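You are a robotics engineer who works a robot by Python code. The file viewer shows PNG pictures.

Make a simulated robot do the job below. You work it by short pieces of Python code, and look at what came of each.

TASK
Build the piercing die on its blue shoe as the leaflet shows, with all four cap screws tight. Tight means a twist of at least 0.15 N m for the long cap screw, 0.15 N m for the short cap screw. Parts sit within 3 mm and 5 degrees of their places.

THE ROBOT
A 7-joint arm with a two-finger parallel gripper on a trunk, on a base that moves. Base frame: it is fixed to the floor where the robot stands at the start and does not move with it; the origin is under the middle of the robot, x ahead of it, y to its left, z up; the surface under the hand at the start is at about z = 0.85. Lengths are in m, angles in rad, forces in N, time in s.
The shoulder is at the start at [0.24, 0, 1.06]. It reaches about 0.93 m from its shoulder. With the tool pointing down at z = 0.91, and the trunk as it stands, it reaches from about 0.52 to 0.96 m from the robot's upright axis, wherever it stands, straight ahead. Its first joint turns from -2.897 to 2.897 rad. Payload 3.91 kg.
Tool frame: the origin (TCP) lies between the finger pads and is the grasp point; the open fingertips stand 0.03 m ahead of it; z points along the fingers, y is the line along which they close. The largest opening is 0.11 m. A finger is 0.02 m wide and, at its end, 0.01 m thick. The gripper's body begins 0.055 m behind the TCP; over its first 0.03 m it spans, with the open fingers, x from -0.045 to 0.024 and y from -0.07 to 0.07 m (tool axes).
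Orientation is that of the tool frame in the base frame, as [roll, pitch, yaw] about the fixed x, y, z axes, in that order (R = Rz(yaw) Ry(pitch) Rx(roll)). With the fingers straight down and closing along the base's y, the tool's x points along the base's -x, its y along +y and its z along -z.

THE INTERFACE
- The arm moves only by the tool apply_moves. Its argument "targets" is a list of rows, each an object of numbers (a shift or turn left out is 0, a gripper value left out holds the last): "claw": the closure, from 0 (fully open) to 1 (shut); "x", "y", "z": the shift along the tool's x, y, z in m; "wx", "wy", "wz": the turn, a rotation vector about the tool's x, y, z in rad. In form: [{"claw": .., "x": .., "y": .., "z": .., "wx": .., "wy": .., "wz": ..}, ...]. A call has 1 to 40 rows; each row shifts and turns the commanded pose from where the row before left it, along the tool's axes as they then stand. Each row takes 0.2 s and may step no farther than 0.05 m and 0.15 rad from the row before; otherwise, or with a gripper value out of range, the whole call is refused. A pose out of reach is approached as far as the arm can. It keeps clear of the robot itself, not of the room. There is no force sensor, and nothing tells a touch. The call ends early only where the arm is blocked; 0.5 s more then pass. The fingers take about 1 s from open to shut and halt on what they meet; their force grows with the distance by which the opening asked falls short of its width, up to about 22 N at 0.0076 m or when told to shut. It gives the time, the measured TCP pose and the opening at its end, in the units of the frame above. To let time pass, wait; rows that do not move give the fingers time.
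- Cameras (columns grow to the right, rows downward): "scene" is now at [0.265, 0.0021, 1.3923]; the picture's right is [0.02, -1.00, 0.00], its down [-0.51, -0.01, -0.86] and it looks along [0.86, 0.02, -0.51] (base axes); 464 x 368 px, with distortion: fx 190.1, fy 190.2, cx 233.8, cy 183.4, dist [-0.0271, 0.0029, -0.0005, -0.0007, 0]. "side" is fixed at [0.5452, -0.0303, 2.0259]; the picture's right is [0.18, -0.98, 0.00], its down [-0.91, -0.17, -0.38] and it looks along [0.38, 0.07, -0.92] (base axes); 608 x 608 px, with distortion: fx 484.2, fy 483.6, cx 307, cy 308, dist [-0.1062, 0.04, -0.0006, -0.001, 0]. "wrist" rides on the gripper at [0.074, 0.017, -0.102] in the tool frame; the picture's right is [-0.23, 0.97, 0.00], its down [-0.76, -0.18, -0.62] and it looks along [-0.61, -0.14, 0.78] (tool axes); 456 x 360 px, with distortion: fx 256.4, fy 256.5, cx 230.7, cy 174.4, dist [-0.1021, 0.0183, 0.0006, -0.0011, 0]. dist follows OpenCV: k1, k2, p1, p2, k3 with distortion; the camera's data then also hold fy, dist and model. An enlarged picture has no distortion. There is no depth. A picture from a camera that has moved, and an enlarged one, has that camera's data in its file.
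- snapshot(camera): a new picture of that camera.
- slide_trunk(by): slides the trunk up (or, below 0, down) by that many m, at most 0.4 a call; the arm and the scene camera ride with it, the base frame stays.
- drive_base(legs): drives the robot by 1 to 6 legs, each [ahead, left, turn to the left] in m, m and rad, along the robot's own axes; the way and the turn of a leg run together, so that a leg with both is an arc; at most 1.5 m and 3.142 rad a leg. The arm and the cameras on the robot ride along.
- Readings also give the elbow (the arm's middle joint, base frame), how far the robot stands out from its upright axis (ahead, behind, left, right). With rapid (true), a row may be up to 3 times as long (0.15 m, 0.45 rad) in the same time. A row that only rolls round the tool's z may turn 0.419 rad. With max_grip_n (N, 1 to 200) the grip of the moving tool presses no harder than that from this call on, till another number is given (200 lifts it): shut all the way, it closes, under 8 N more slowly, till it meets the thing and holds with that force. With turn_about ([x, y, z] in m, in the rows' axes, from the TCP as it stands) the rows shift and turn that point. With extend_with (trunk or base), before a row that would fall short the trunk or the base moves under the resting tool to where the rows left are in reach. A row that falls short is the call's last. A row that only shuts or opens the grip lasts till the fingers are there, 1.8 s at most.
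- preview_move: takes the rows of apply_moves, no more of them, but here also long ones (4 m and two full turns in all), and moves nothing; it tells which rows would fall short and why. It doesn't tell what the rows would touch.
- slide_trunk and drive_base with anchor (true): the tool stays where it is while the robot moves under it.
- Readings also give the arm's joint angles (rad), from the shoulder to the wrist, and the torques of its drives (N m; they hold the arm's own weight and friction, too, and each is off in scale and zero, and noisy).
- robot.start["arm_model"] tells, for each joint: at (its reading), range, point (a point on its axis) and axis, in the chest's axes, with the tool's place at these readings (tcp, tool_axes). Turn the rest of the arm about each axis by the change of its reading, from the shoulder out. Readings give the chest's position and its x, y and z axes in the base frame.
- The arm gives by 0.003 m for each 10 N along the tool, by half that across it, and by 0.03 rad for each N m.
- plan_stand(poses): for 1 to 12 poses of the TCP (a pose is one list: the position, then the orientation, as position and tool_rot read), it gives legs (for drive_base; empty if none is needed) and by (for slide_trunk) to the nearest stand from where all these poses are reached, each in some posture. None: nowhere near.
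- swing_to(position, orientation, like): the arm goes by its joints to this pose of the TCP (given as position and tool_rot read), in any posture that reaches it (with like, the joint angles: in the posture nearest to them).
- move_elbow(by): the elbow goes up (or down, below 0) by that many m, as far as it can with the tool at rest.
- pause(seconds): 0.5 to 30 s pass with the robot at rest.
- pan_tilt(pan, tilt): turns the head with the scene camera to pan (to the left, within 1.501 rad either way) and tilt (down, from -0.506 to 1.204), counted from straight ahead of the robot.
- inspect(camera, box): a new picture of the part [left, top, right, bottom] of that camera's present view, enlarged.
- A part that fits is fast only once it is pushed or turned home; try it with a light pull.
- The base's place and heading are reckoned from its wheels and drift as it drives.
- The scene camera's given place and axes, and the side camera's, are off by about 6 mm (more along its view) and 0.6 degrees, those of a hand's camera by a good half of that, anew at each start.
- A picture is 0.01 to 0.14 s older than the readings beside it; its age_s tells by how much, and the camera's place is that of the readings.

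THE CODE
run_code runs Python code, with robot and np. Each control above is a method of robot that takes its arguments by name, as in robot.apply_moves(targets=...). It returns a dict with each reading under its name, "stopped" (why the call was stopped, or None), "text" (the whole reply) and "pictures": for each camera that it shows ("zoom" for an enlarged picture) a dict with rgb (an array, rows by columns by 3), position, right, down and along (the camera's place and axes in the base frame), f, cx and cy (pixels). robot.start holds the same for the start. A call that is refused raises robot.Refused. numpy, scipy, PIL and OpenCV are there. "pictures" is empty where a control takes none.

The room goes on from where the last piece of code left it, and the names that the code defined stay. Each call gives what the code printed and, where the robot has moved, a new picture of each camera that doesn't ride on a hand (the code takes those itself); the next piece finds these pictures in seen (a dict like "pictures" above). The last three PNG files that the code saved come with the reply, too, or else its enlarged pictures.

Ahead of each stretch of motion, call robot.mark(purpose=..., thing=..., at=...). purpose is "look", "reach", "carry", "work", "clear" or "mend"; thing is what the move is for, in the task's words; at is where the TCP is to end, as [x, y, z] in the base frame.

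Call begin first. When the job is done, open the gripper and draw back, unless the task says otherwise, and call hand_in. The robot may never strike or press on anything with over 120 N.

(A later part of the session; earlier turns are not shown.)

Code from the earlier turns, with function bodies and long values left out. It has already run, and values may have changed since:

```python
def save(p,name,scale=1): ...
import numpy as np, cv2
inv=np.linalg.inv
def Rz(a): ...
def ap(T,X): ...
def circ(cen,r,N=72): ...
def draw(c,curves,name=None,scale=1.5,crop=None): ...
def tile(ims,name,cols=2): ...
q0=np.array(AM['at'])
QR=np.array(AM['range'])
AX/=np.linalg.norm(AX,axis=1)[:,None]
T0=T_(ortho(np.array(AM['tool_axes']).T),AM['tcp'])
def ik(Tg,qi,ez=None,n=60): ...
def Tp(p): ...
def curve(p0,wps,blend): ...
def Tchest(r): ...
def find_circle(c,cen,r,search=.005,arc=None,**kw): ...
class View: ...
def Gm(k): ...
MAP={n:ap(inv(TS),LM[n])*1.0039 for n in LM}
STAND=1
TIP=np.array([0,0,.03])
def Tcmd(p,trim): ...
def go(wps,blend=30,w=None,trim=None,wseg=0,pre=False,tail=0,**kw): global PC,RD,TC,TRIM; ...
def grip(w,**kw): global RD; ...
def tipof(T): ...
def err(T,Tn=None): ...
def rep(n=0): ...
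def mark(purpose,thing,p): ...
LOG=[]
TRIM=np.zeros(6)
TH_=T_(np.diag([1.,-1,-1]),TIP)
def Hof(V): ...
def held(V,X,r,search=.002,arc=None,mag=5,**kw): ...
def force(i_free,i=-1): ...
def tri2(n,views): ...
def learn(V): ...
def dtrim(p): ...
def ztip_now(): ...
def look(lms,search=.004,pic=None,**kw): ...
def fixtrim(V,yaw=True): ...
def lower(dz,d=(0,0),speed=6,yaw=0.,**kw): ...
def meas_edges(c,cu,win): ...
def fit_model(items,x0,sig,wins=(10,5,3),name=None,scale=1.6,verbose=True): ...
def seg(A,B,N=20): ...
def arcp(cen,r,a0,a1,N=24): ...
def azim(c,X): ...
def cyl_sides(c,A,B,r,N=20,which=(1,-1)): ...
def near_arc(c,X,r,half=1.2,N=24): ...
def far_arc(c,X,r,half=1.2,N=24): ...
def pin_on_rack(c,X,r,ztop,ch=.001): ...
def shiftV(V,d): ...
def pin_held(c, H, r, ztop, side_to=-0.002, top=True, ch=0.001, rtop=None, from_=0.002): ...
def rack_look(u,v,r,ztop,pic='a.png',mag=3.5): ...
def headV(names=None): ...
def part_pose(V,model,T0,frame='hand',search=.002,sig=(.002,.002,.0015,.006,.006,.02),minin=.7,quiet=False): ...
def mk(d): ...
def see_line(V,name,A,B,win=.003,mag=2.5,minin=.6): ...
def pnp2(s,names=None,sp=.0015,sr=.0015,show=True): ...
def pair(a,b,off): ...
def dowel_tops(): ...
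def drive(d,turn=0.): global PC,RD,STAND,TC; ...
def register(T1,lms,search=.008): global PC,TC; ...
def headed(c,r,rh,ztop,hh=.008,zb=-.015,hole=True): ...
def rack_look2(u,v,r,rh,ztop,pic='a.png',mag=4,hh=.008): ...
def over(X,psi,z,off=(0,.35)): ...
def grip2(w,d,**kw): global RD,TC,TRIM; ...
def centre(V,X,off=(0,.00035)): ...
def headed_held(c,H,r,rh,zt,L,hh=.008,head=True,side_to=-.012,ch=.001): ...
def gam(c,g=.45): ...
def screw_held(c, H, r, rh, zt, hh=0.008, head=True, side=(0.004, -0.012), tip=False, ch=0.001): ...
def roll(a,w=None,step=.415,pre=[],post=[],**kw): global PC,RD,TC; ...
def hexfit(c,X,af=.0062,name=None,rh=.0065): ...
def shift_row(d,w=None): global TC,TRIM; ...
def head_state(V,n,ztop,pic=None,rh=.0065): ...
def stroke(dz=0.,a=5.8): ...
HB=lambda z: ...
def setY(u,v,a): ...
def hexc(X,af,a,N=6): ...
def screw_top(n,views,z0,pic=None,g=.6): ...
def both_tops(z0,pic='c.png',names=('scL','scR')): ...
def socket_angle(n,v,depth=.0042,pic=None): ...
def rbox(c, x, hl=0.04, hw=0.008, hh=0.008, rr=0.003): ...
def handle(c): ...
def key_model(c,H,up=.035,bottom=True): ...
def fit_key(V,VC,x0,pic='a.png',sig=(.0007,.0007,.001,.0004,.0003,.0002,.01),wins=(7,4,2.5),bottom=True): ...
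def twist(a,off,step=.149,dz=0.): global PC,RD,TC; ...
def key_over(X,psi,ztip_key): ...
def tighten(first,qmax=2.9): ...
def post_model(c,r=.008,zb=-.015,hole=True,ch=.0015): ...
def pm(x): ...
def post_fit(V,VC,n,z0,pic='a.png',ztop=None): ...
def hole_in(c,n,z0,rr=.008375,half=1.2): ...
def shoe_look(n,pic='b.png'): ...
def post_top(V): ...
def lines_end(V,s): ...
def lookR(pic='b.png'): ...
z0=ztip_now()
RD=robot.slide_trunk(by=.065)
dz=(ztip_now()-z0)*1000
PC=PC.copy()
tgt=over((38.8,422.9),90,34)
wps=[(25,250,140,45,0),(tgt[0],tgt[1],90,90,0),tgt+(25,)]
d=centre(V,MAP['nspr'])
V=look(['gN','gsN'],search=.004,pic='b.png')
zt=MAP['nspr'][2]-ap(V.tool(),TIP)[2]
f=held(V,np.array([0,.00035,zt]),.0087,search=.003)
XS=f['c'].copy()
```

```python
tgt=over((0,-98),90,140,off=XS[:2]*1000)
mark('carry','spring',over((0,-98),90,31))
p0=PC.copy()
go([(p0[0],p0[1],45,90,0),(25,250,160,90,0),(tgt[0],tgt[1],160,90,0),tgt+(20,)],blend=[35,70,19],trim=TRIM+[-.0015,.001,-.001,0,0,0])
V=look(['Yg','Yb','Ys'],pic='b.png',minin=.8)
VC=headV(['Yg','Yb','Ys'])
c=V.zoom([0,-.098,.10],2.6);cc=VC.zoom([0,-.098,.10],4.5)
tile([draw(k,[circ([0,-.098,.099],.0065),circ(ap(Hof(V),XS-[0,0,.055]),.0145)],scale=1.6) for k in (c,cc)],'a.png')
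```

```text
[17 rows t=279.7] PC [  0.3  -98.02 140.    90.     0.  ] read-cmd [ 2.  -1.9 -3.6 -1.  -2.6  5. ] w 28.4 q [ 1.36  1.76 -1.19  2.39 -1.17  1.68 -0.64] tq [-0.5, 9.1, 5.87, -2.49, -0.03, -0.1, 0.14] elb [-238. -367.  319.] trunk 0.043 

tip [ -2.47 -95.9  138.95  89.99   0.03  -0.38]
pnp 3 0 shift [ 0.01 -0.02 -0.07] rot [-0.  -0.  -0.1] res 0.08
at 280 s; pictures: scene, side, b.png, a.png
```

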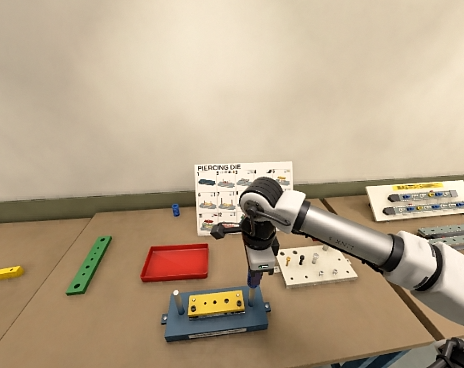

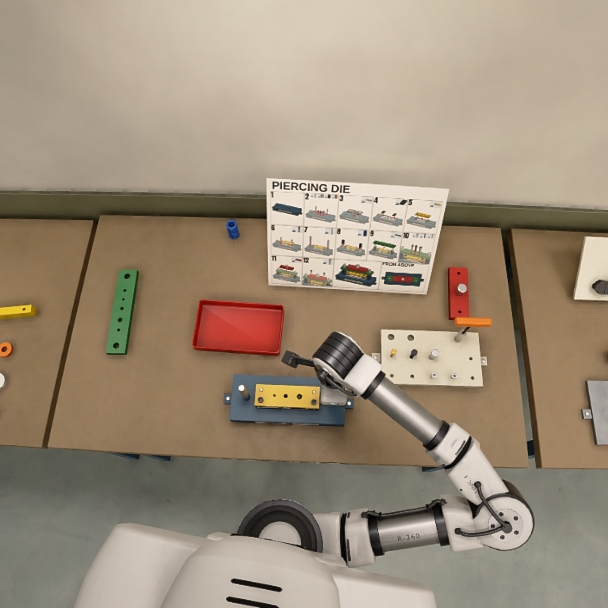

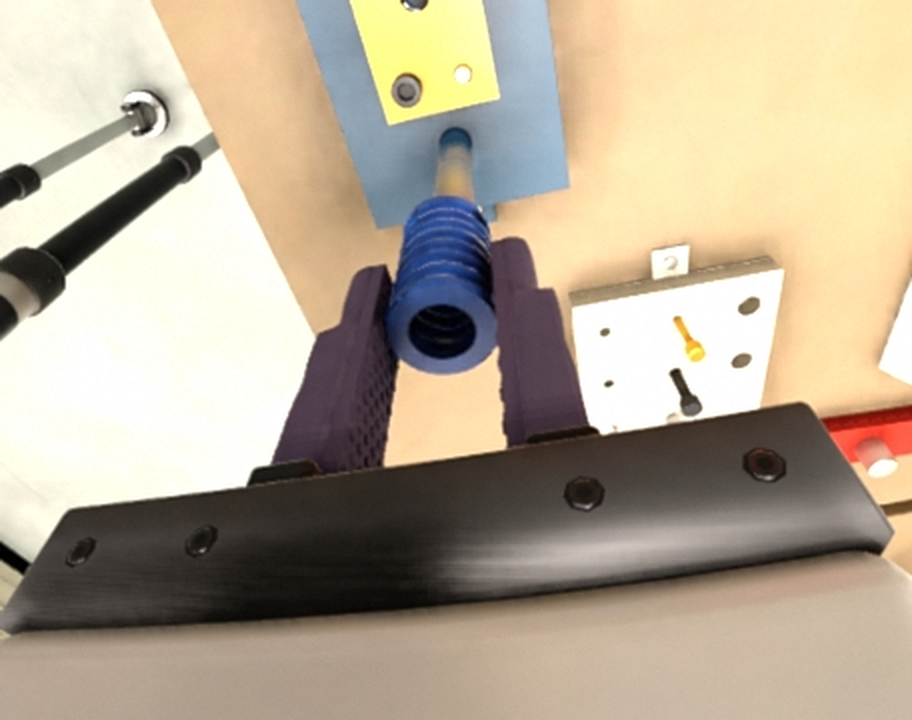

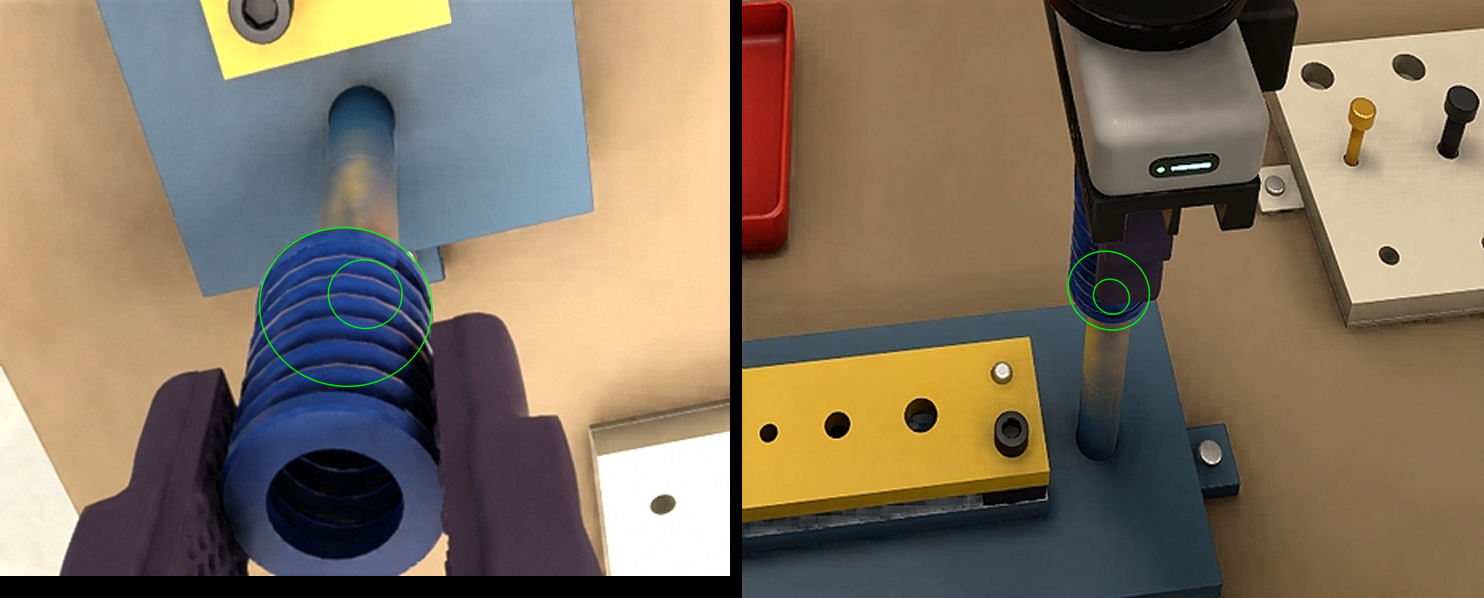

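```python
see_line(V,'rear',[.0548,-.06,0],[.0548,-.125,0],mag=4);see_line(V,'front',[-.0548,-.06,0],[-.0548,-.125,0],mag=4);see_line(V,'end',[.05,-.1347,0],[.025,-.1347,0],mag=5,win=.004);V.see(['k3','k4'],.004);V.pnp();print(tipof(V.tool()))
def post_axis(n,views,pic='a.png'):
    X=MAP[n];its=[]
    for v,mag,za,zb in views:
        c=gam(v.zoom([X[0],X[1],(za+zb)/2],mag),.7)
        def fun(x,c=c,za=za,zb=zb):
            at=lambda z:np.array([X[0]+x[0]+(x[2]-x[0])*z/.099,X[1]+x[1]+(x[3]-x[1])*z/.099,z])
            return cyl_sides(c,at(za),at(zb),.008,N=30)
        its.append((c,fun))
    x=fit_model(its,[0,0,0,0],[.0004,.0004,.002,.002],wins=(8,5,3),name=pic,scale=1.5);return np.array([X[0]+x[2],X[1]+x[3],.099]),x
PT,x=post_axis('pR',[(V,4.5,.008,.06),(VC,6,.008,.07)])
f=held(V,XS,.0087);B=ap(Hof(V),f['c']-[0,0,.055]);print('post top',PT*1000,'spring bottom',B*1000)
```

```text
rear [-1.86  0.  ] [-1.8 -0. ] 0.93 | front [-1.33  0.  ] [-1.31  0.  ] 0.98 | end [0.   0.93] [0.   0.92] 1.0 | k3: d=[-2.15  1.89] D=8.44 in=1.00 | k4: d=[-2.06  2.22] D=8.91 in=1.00 | 
pnp 2 3 shift [1.4  0.23 1.33] rot [-1.7  1.2  0.8] res 0.39
[ -0.9305 -95.9214 140.3979  89.9951   1.0538  -2.3313]
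fit [-0.01  0.05  0.1   0.09] inl 0.94
held [ 0.    0.35 24.36] D 17.46 in 1.0
post top [  0.0958 -97.9146  99.    ] spring bottom [ -1.2457 -95.9914 109.7612]
at 280 s; pictures: a.png
```

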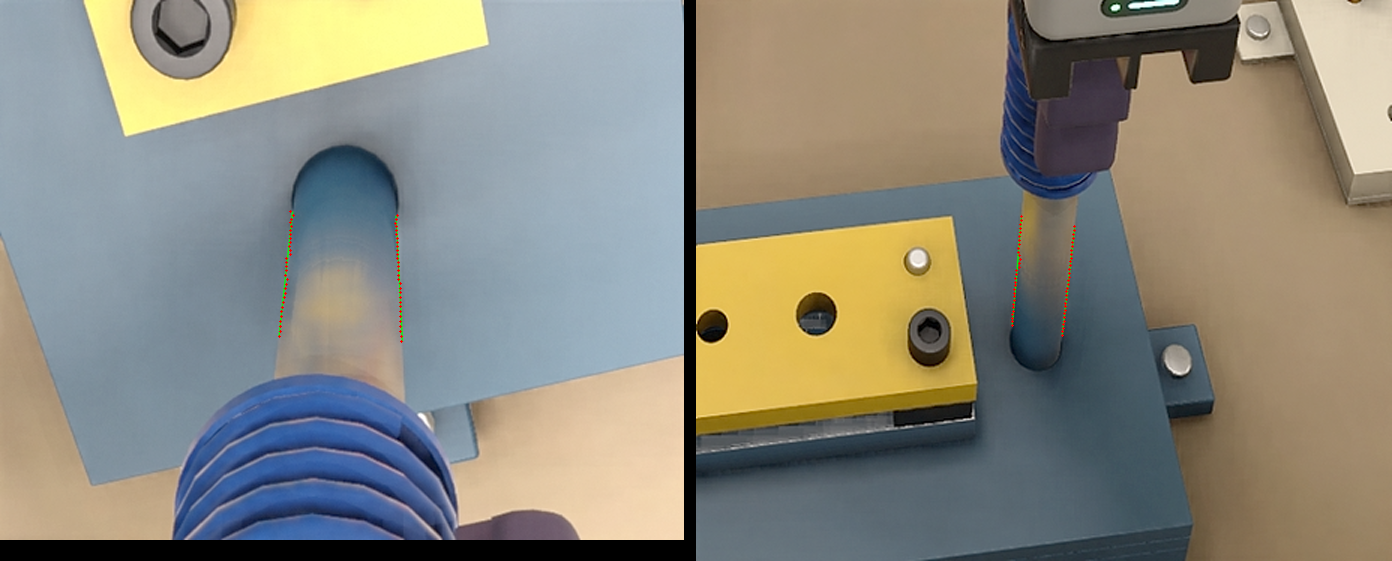

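```python
learn(V);i0=len(LOG)-1
lower(24,d=(PT-B)[:2],speed=6);print(force(i0),ztip_now())
def lookR2(pic='b.png'):
    V=look([],pic=pic)
    see_line(V,'rear',[.0548,-.08,0],[.0548,-.125,0],mag=4);see_line(V,'front',[-.0548,-.08,0],[-.0548,-.125,0],mag=4);see_line(V,'end',[.05,-.1347,0],[.035,-.1347,0],mag=5,win=.004);V.see(['k3','k4'],.004);V.pnp();print(tipof(V.tool()));return V
V=lookR2();f=held(V,XS,.0087);B=ap(Hof(V),f['c']-[0,0,.055]);print(B*1000)
```

```text
[5 rows t=281.1] PC [  0.3  -98.02 116.    90.     0.  ] read-cmd [ 2.3 -0.8 -3.  -1.  -2.6  5. ] w 28.4 q [ 1.36  1.74 -1.26  2.41 -1.23  1.65 -0.63] tq [0.48, 9.09, 6.18, -2.28, 0.02, -0.06, 0.03] elb [-237. -368.  312.] trunk 0.043 
Traceback (most recent call last):
  File "code115", line 2, in <module>
    lower(24,d=(PT-B)[:2],speed=6);print(force(i0),ztip_now())
                                         ~~~~~^^^^
  File "code31", line 2, in force
    q=np.array(LOG[i][2]);T,P,A=fk(q,True);J=np.vstack([np.cross(A,ap(T,TIP)-P).T,A.T]);dt=np.array(LOG[i][3])-np.array(LOG[i_free][3])
                                ~~^^^^^^^^
  File "code15", line 14, in fk
    pts.append(ap(T,PT[i]));axs.append(T[:3,:3]@AX[i])
               ~~^^^^^^^^^
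ValueError: matmul: Input operand 0 does not have enough dimensions (has 0, gufunc core with signature (n?,k),(k,m?)->(n?,m?) requires 1)
at 281 s; pictures: scene, side
```

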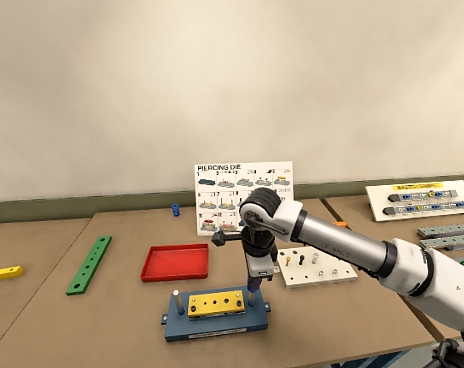

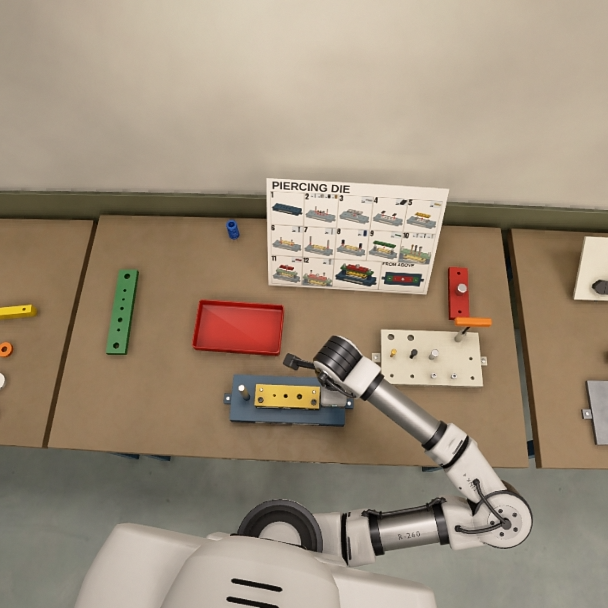

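```python
PTOP=PT.copy()
am=robot.start['arm_model']; print(am if not isinstance(am,dict) else {k:(v if k!='joints' else v[:2]) for k,v in am.items()})
```

```text
{'at': [-0.06615, 2.06368, -1.17827, 1.3926, -1.10794, 1.99875, -1.48109], 'range': [[-2.86234, 2.86234], [-1.15192, 2.16421], [-2.56563, 2.56563], [0.03491, 2.56563], [-2.86234, 2.86234], [-2.00713, 2.00713], [-3.00197, 3.00197]], 'point': [[0.1, 0.0, 0.1], [0.1, 0.0, 0.0], [0.1949, 0.0063, 0.0511], [0.4079, 0.0531, 0.1822], [0.4305, 0.1538, 0.2444], [0.4105, 0.3755, 0.3461], [0.4104, 0.3756, 0.2761]], 'axis': [[0.0, 0.0, -1.0], [0.0661, -0.9978, 0.0], [0.8791, 0.0583, 0.4731], [-0.4109, -0.4105, 0.814], [-0.082, 0.9059, 0.4155], [-0.9959, -0.0903, 0.0003], [-0.0004, 0.0005, -1.0]], 'slides': [False, False, False, False, False, False, False], 'tcp': [0.4104, 0.3756, 0.1411], 'tool_axes': [[-1.0, -0.0006, 0.0004], [-0.0006, 1.0, 0.0005], [-0.0004, 0.0005, -1.0]]}
at 281 s; pictures: none, as the robot has not moved
```

```python
PT=np.array(am['point']);print(np.allclose(q0,am['at']),T0[:3,3],AX[0])
print(force(i0),ztip_now())
def lookR2(pic='b.png'):
    V=look([],pic=pic)
    see_line(V,'rear',[.0548,-.08,0],[.0548,-.125,0],mag=4);see_line(V,'front',[-.0548,-.08,0],[-.0548,-.125,0],mag=4);see_line(V,'end',[.05,-.1347,0],[.035,-.1347,0],mag=5,win=.004);V.see(['k3','k4'],.004);V.pnp();print(tipof(V.tool()));return V
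V=lookR2();f=held(V,XS,.0087);B=ap(Hof(V),f['c']-[0,0,.055]);print(B*1000)
```

```text
True [0.4104 0.3756 0.1411] [ 0.  0. -1.]
[ 0.89  0.59 -0.8  -0.09  0.11 -0.1 ] 0.11641780781486731

tip [  1.24 -96.6  116.7   90.     1.26  -0.01]
rear [0.27 0.  ] [ 0.41 -0.  ] 0.98 | front [0.11 0.  ] [0.08 0.  ] 1.0 | end [0.   0.37] [-0.    0.37] 1.0 | k3: d=[0.31 0.49] D=9.03 in=1.00 | k4: d=[0.29 0.45] D=9.01 in=1.00 | 
pnp 2 3 shift [-0.36 -0.23 -0.46] rot [-1.1  0.5  0.6] res 0.45
[  0.9294 -96.9827 116.3148  89.9908   1.7453  -1.262 ]
held [-0.    0.35 24.36] D 17.45 in 1.0
[  0.6324 -97.0235  85.6778]
at 281 s; pictures: b.png
```

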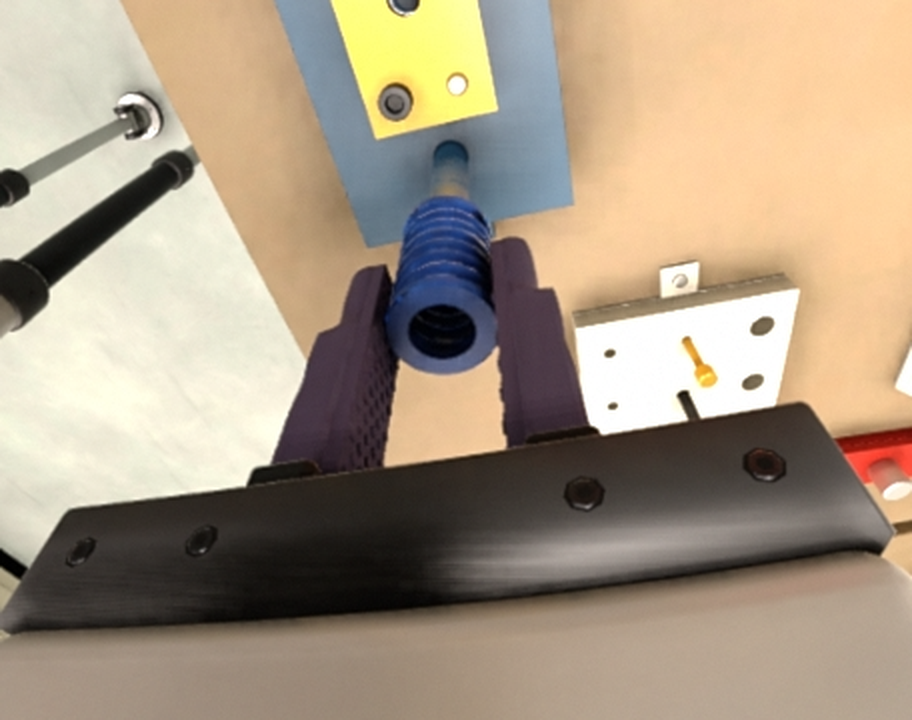

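```python
p=PC.copy()
go([(p[0],p[1],42,90,0,16),(p[0],p[1],29.3,90,0,6)],blend=3,trim=TRIM+[-.0005,-.0008,0,0,0,0]);print(force(i0),ztip_now())
V=lookR2();f=held(V,XS,.0087);B=ap(Hof(V),f['c']-[0,0,.055]);print(B*1000)
```

```text
[7 rows t=282.7] PC [  0.3  -98.02  29.3   90.     0.  ] read-cmd [ 2.4 -2.5 -2.1 -1.  -2.6  3. ] w 28.4 q [ 1.37  1.65 -1.51  2.46 -1.48  1.55 -0.62] tq [-0.33, 9.68, 5.99, -1.06, -0.15, -0.14, 0.02] elb [-239. -375.  271.] trunk 0.043 
[ 1.83 -1.08 -0.24  0.23  0.38 -0.14] 0.030617807814867212

tip [  0.57 -99.08  30.18  90.    -0.03   0.57]
rear [-0.  0.] [-0.01 -0.  ] 0.93 | front [0.04 0.  ] [ 0.07 -0.  ] 1.0 | end [-0.    0.08] [0.   0.06] 1.0 | k3: d=[-4.2  -3.84] D=8.96 in=0.60 | k4: d=[ 3.31 -2.97] D=8.76 in=0.60 | 
pnp 2 3 shift [ 0.09 -1.31  0.47] rot [ 6.6 -1.6 -1.4] res 10.86
[  0.589  -99.4986  30.1468  89.9994  -0.6051   7.4804]
held [-1.19  0.72 24.36] D 17.36 in 0.39
[  -0.15   -100.4633   -0.4973]
at 283 s; pictures: scene, side, b.png
```

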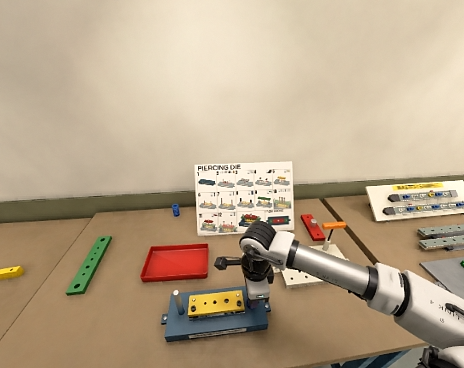

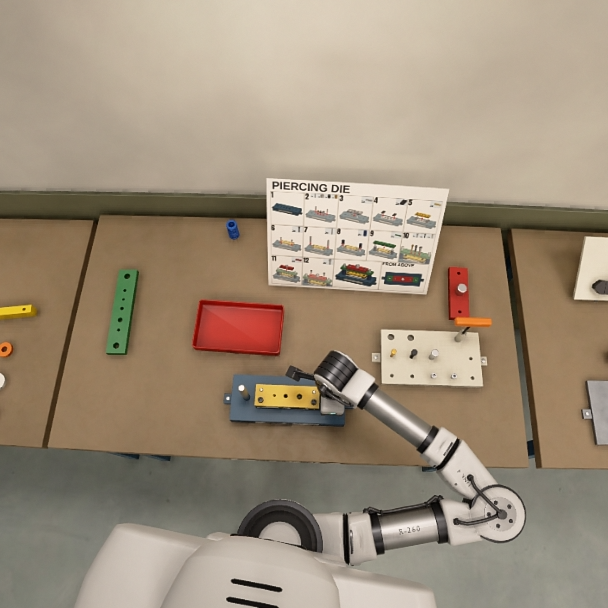

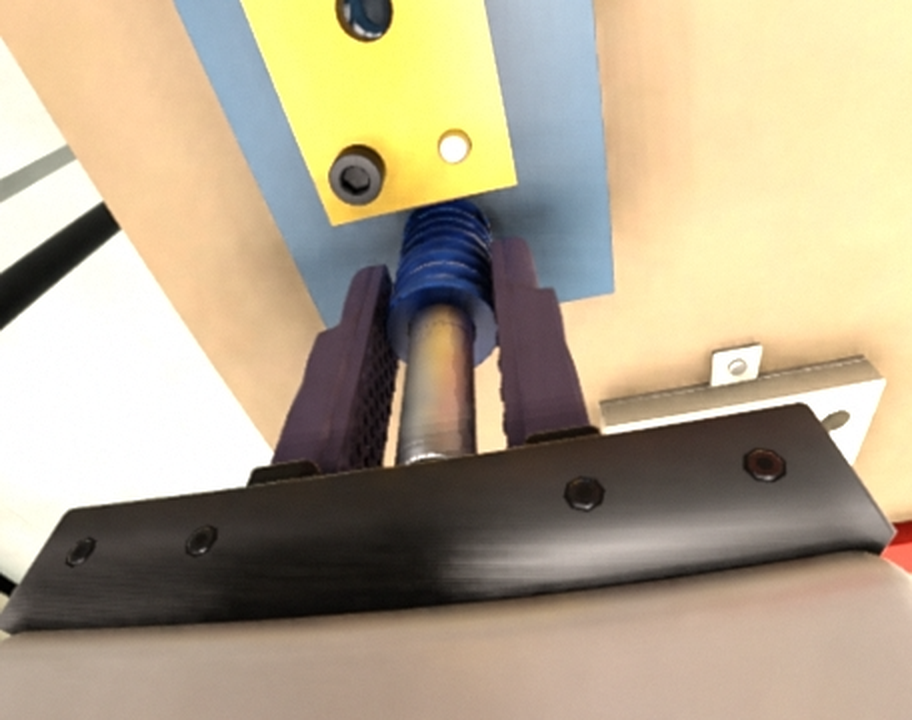

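```python
def overT(X,psi,z,tl,cross=12.,offy=.35):
    R=Rz(np.radians(psi))[:2,:2];d=R@np.array([-cross*np.sin(np.radians(tl)),-offy]);return (X[0]+d[0],X[1]+d[1],z,psi,tl)
tgt=overT((463,178),190,36,22)
wps=[(PC[0],PC[1],135,90,0,30),(240,160,125,160,14),(tgt[0],tgt[1],75,190,22),tgt+(20,)]
print(go(wps,blend=[24,90,35],pre=True),tgt)
P,sg=curve(PC,wps,[24,90,35]);print(np.round(P))
```

```text
(21, 'every row is in reach') (np.float64(467.3662088681224), np.float64(179.12527974101855), 36, 190, 22)
[[  0. -98.  42.  90.   0.]
 [  0. -98.  69.  90.   0.]
 [  0. -98.  99.  90.   0.]
 [  1. -97. 122.  90.   0.]
 [ 11. -86. 134.  93.   1.]
 [ 26. -71. 134.  97.   1.]
 [ 50. -45. 133. 105.   3.]
 [ 77. -15. 132. 112.   4.]
 [104.  14. 131. 120.   6.]
 [131.  43. 130. 128.   8.]
 [158.  72. 128. 136.   9.]
 [186. 101. 127. 144.  11.]
 [217. 128. 125. 152.  12.]
 [254. 149. 120. 160.  14.]
 [297. 163. 112. 167.  16.]
 [341. 169. 103. 173.  18.]
 [386. 172.  93. 179.  19.]
 [427. 176.  84. 185.  21.]
 [455. 178.  72. 188.  22.]
 [467. 179.  48. 190.  22.]
 [467. 179.  36. 190.  22.]]
at 283 s; pictures: scene, side
```

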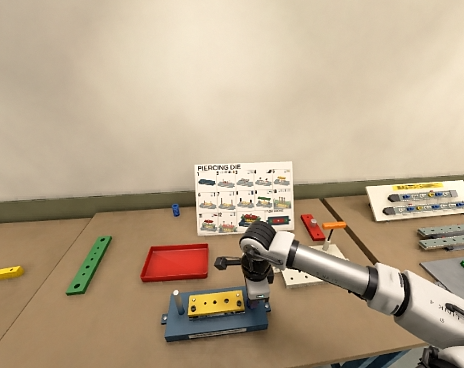

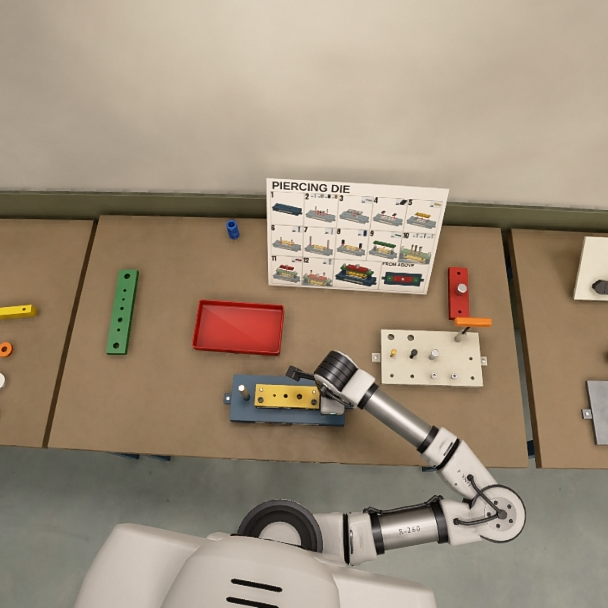

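```python
mark('clear','spring',(0,-98,125,90,0))
grip(46)
mark('reach','spring',overT((463,178),190,-4,22))
go(wps,blend=[24,90,35])
V=look(['fspr'],search=.006,pic='b.png')
VC=View('scene');save(VC.zoom([0,-.098,.04],4).p,'a.png',1.5)
```

```text
[1 rows t=283.4] PC [  0.3  -98.02  29.3   90.     0.  ] read-cmd [ 3.2 -2.3 -2.1 -1.  -2.6  3. ] w 45.7 q [ 1.37  1.64 -1.52  2.46 -1.48  1.55 -0.62] tq [0.03, 9.32, 6.17, -0.7, 0.09, -0.01, 0.08] elb [-234. -372.  269.] trunk 0.043 
[21 rows t=288.0] PC [467.37 179.13  36.   190.    22.  ] read-cmd [ 1.7  0.1 -3.  -1.6  0.7 -0.7] w 45.7 q [-0.04  1.61 -1.61  0.74 -1.69  1.23 -2.65] tq [0.5, 18.65, 5.11, -0.43, -0.25, -0.5, 0.14] elb [ 68. -21. 254.] trunk 0.043 
fspr: d=[ 2.21 -1.01] D=17.65 in=0.99 | 
pnp 1 0 shift [-0.96  0.95 -1.12] rot [0.2 0.1 0. ] res 0.02
tip [ 466.41  179.52   36.59 -170.29  369.93   60.23]
at 288 s; pictures: scene, side, b.png, a.png
```

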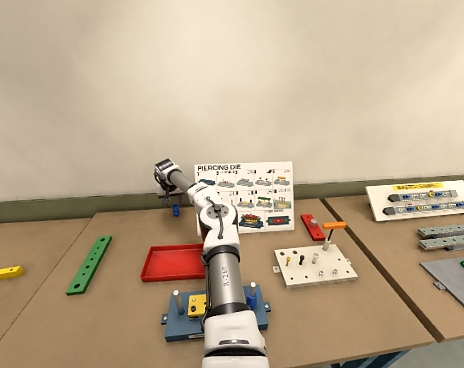

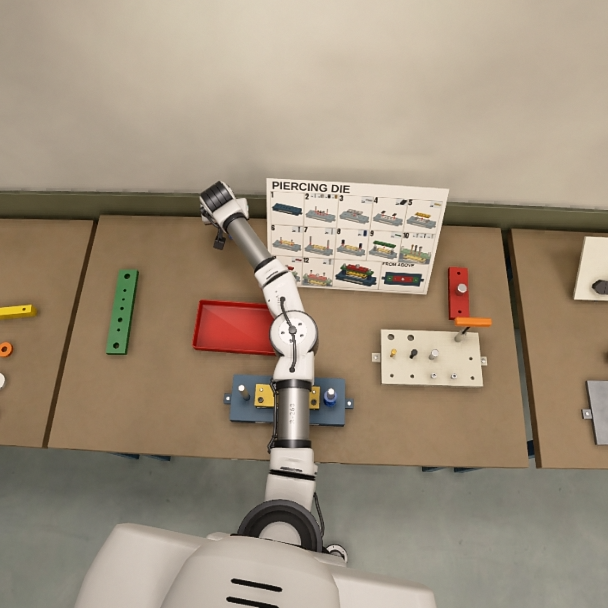

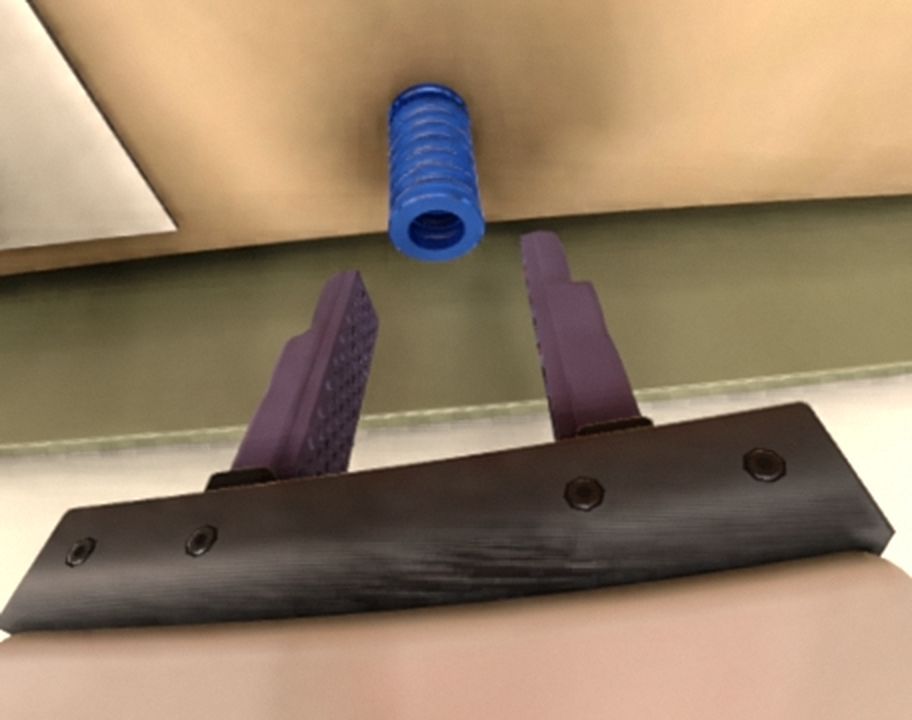

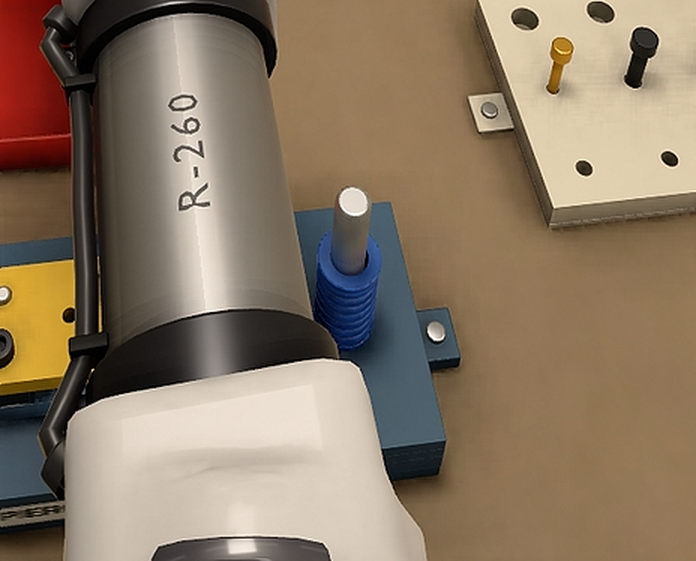

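```python
def spring_fit(V,X,pic='a.png',sig=(.003,.003,.002,.0005)):
    c=gam(V.zoom(np.array(X)-[0,0,.02],3),.7)
    def fun(x): return [arcp(x[:3],.00873,0,6.2,48),far_arc(c,x[:3],x[3],.9),near_arc(c,x[:3]-[0,0,.055],x[3],1.0)]
    return fit_model([(c,fun)],[*X,.0146],sig,wins=(14,7,3),name=pic,scale=1.8)
xs=spring_fit(V,MAP['fspr'])
shiftV(V,MAP['fspr']+[0,0,.0006]-xs[:3]);print(err(V.tool())*1000)
go([overT((463,178),190,-4,22)+(15,)],trim=fixtrim(V,yaw=False),early=True)
V=look([],pic='b.png');xs=spring_fit(V,MAP['fspr'],pic='c.png')
print('top in hand',ap(inv(Hof(V)),xs[:3])*1000,'13 below',ap(inv(Hof(V)),xs[:3]-[0,0,.013])*1000)
```

```text
fit [466.27 177.81  16.53  14.3 ] inl 0.8
[-4.2212  0.5817  4.0554 -3.19   -0.7495 -5.0288]
[4 rows t=289.2] PC [467.37 179.13  -4.   190.    22.  ] read-cmd [ 1.6 -0.6 -2.6  0.7 -0.9 -1.9] w 45.7 q [-0.06  1.55 -1.64  0.68 -1.71  1.17 -2.67] tq [0.38, 18.7, 4.82, -0.31, -0.17, -0.43, 0.13] elb [ 72. -11. 231.] trunk 0.043 

tip [ 472.88  178.65   -6.69 -170.28  371.47   61.91]
fit [472.81 177.98  12.36  15.39] inl 0.52
top in hand [-7.0049  0.6823 17.71  ] 13 below [-2.1093  0.6585  5.6671]
at 289 s; pictures: scene, side, a.png, b.png, c.png
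```

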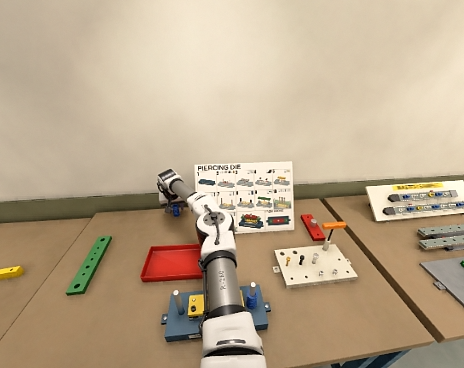

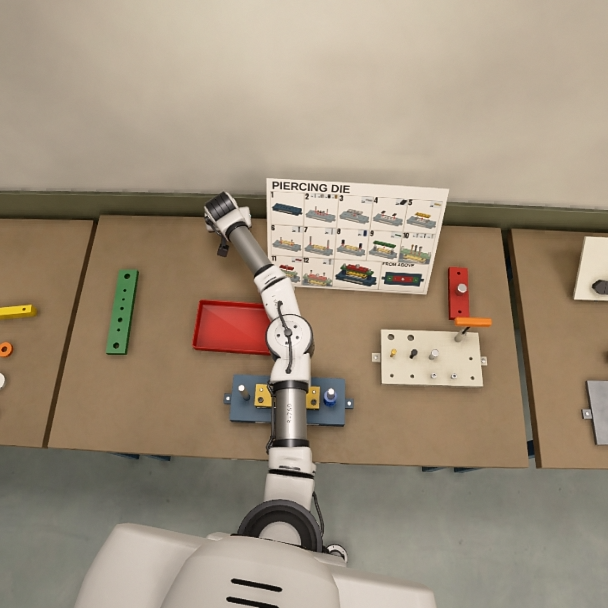

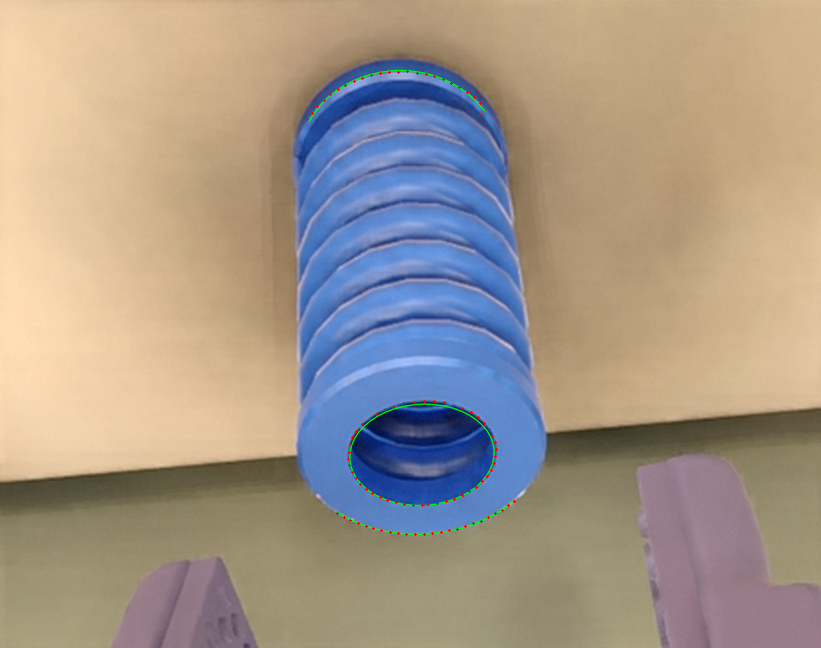

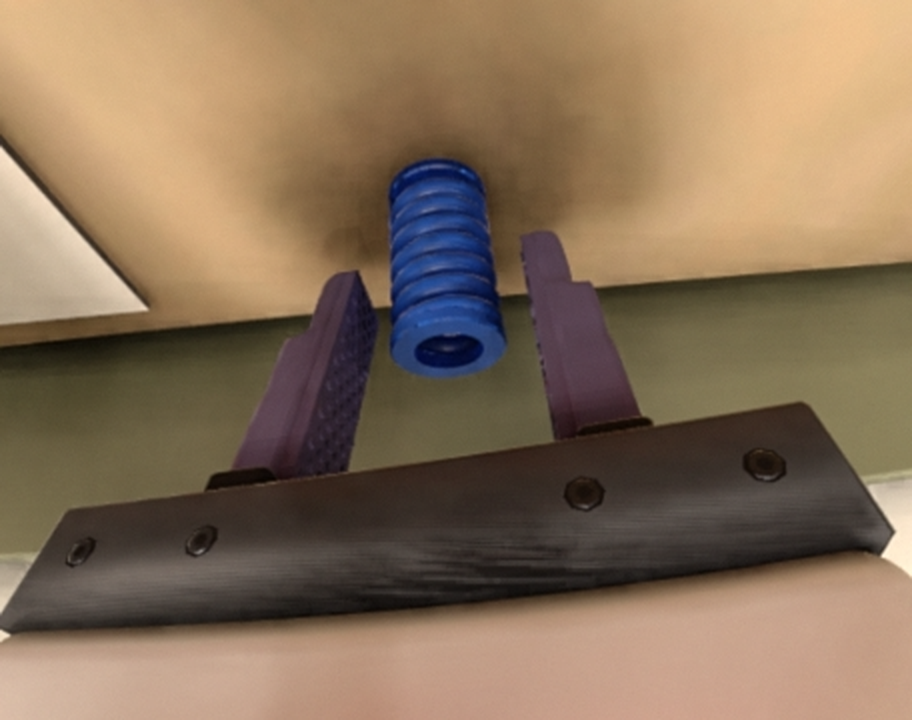

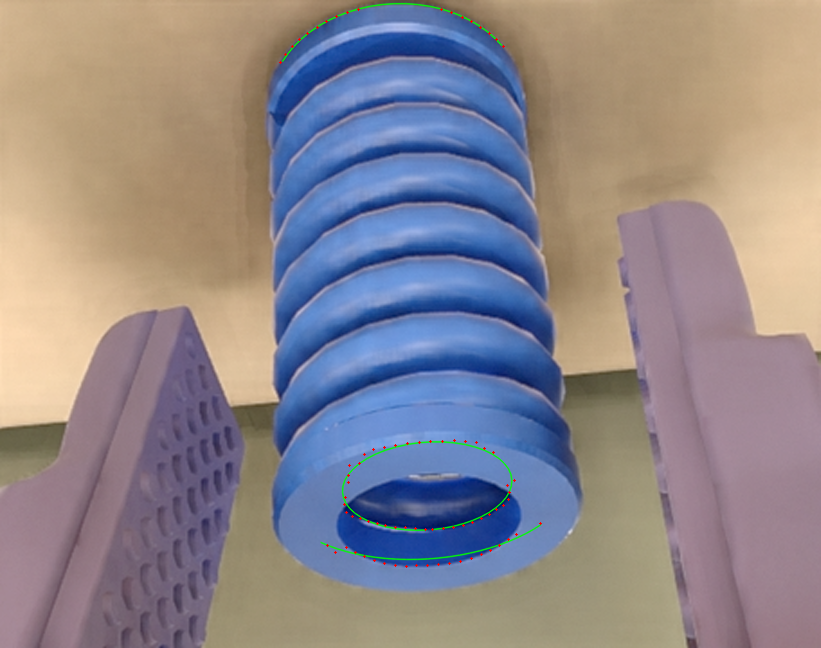

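```python
def spring_fit(V,X,pic='a.png',sig=(.003,.003,.003,.0002),wins=(8,5,3),bottom=True):
    c=gam(V.zoom(np.array(X)-[0,0,.022],2.6),.7)
    def fun(x): return [arcp(x[:3],.00873,0,6.2,48),far_arc(c,x[:3],x[3],1.45)]+([near_arc(c,x[:3]-[0,0,.0545],x[3]+.0002,1.3)] if bottom else [])
    return fit_model([(c,fun)],[*X,.0144],sig,wins=wins,name=pic,scale=1.8)
c=V.zoom(MAP['fspr'],4);f=find_circle(c,MAP['fspr']+[0,0,.0006],.00873,.005);print(f['c'],f['r'],f['inl'])
o=c.T[:3,3];X0=o+(f['c']-o)*.00873/f['r'];print(X0)
xs=spring_fit(V,X0,pic='c.png')
print('top in hand',ap(inv(Hof(V)),xs[:3])*1000,'13 below',ap(inv(Hof(V)),xs[:3]-[0,0,.013])*1000)
```

```text
[0.4666 0.1781 0.02  ] 0.008889484394267004 0.95
[0.4645 0.1781 0.0212]
fit [464.49 178.1   21.13  14.34] inl 0.96
top in hand [-2.7311 -0.8187 28.9177] 13 below [ 2.1646 -0.8425 16.8748]
at 289 s; pictures: c.png
```

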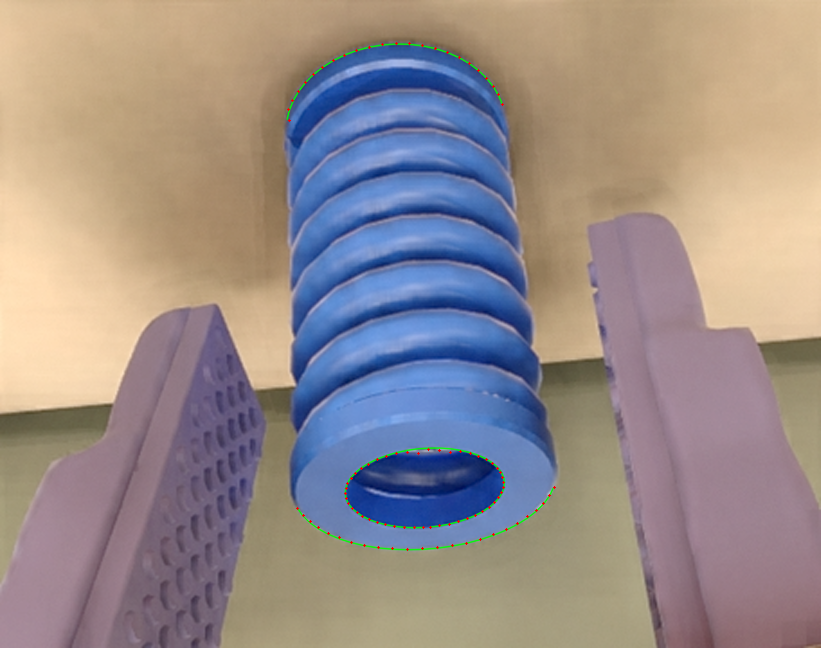

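```python
H=Hof(V);d=xs[:3]-[0,0,.013]-ap(H,[0,.00035,.012]);print(d*1000)
grip2(0,d)
V=look([],pic='b.png')
xs=spring_fit(V,xs[:3],pic='c.png',wins=(14,8,4))
H=Hof(V);print('top in hand',ap(inv(H),xs[:3])*1000,'13 below',ap(inv(H),xs[:3]-[0,0,.013])*1000)
```

```text
[-3.9884  0.5336  3.6985]
[2 rows t=290.4] PC [467.37 179.13  -4.   190.    22.  ] read-cmd [ 1.1 -0.4 -1.6  0.4  1.1  6.1] w 29.2 q [-0.04  1.56 -1.64  0.73 -1.71  1.17 -2.65] tq [-0.01, 18.69, 5.27, -0.63, -0.14, -0.43, 0.08] elb [ 68. -22. 233.] trunk 0.043 

tip [ 467.91  178.61   -3.09 -169.98  370.31   64.83]
fit [467.93 177.35  18.67  14.37] inl 0.81
top in hand [-7.9988  1.2583 20.2379] 13 below [-3.1115  1.2498  8.1915]
at 290 s; pictures: scene, side, b.png, c.png
```

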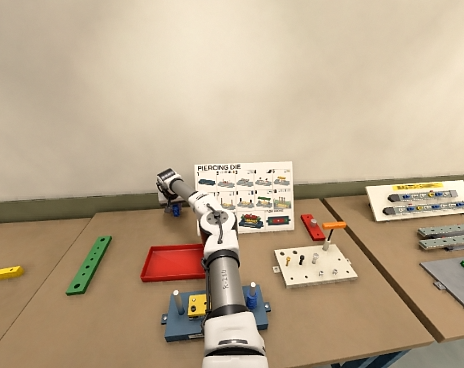

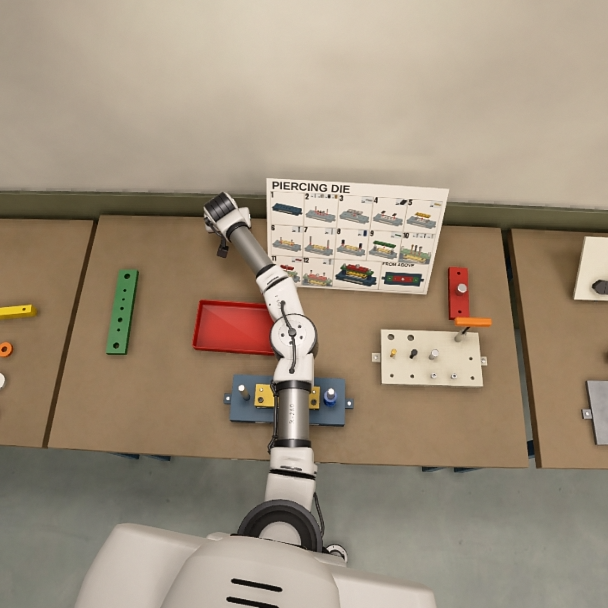

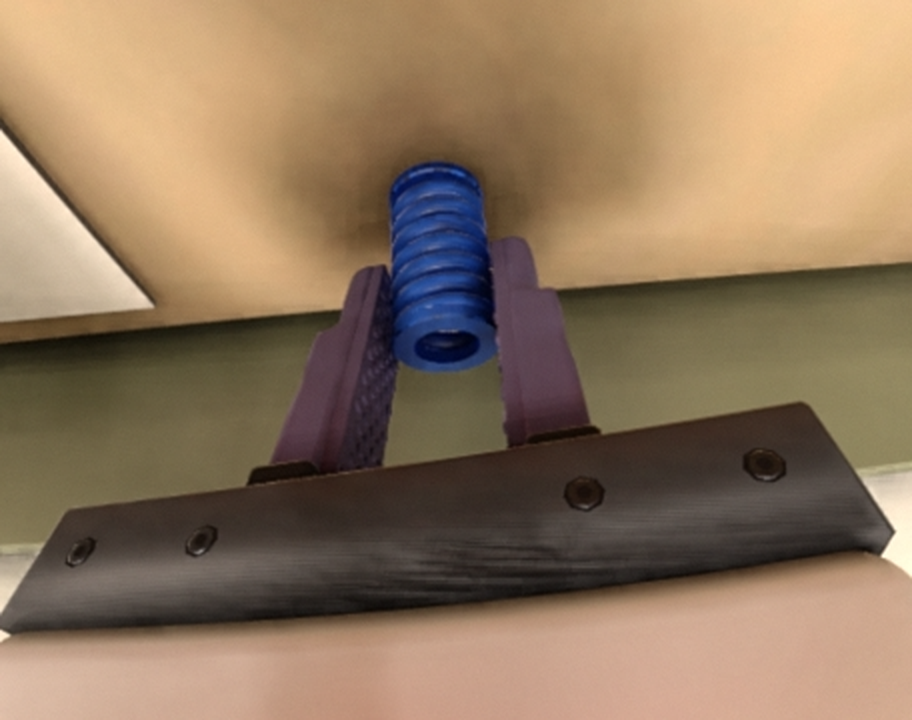

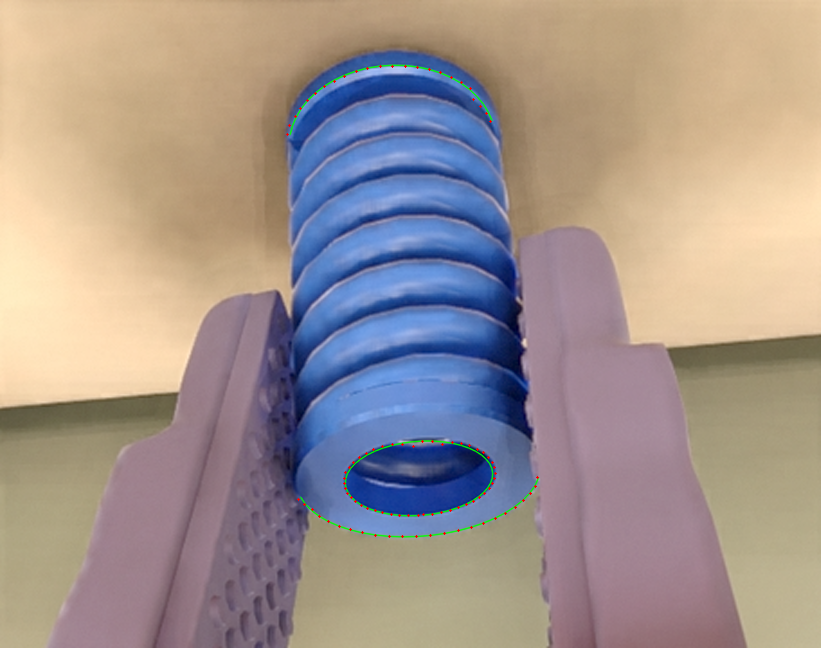

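```python
c=V.zoom(MAP['fspr'],4);f=find_circle(c,MAP['fspr']+[0,0,.0006],.00873,.005);print(f['c'],f['r'],f['inl'])
o=c.T[:3,3];X0=o+(f['c']-o)*.00873/f['r'];print(X0)
xs=spring_fit(V,X0,pic='c.png',wins=(5,3,2.5))
H=Hof(V);ST=ap(inv(H),xs[:3]);SB=ap(inv(H),xs[:3]-[0,0,.055]);print(ST*1000,SB*1000)
def pose_for(Xh,Xw,psi,tl):
    Hh=Tp((0,0,0,psi,tl))@TH_;return tuple((np.array(Xw)-ap(Hh,Xh))*1000)+(psi,tl)
tgt=pose_for(SB,(0,.098,.109),90,22);print(tgt,pose_for(SB,(0,.098,0),90,22))
p0=PC.copy()
wps=[(p0[0]-3,p0[1],50,190,22),(250,170,150,150,22),(tgt[0],tgt[1],162,90,22),tgt+(20,)]
print(go(wps,blend=[35,90,20],pre=True));print(np.round(curve(PC,wps,[35,90,20])[0]))
```

```text
[0.4654 0.1776 0.02  ] 0.008831744579372407 0.9333333333333333
[0.4641 0.1776 0.0208]
fit [463.89 177.56  20.81  14.31] inl 0.93
[-5.1539  0.3526 23.6993] [ 15.5231   0.3165 -27.2661]
(np.float64(0.31649854544714395), np.float64(93.8213145166089), np.float64(140.09568705030935), 90, 22) (np.float64(0.31649854544714395), np.float64(93.8213145166089), np.float64(31.095687050309365), 90, 22)
(18, 'every row is in reach')
[[467. 179.   8. 190.  22.]
 [462. 179.  35. 189.  22.]
 [444. 178.  58. 186.  22.]
 [414. 177.  73. 181.  22.]
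 [373. 175.  92. 173.  22.]
 [332. 173. 112. 165.  22.]
 [291. 170. 129. 157.  22.]
 [253. 165. 140. 150.  22.]
 [217. 158. 148. 142.  22.]
 [183. 149. 153. 134.  22.]
 [150. 139. 155. 126.  22.]
 [117. 129. 156. 118.  22.]
 [ 84. 119. 158. 110.  22.]
 [ 51. 109. 160. 102.  22.]
 [ 26. 102. 161.  96.  22.]
 [ 13.  98. 161.  93.  22.]
 [  2.  94. 151.  90.  22.]
 [  0.  94. 140.  90.  22.]]
at 290 s; pictures: scene, side, c.png
```

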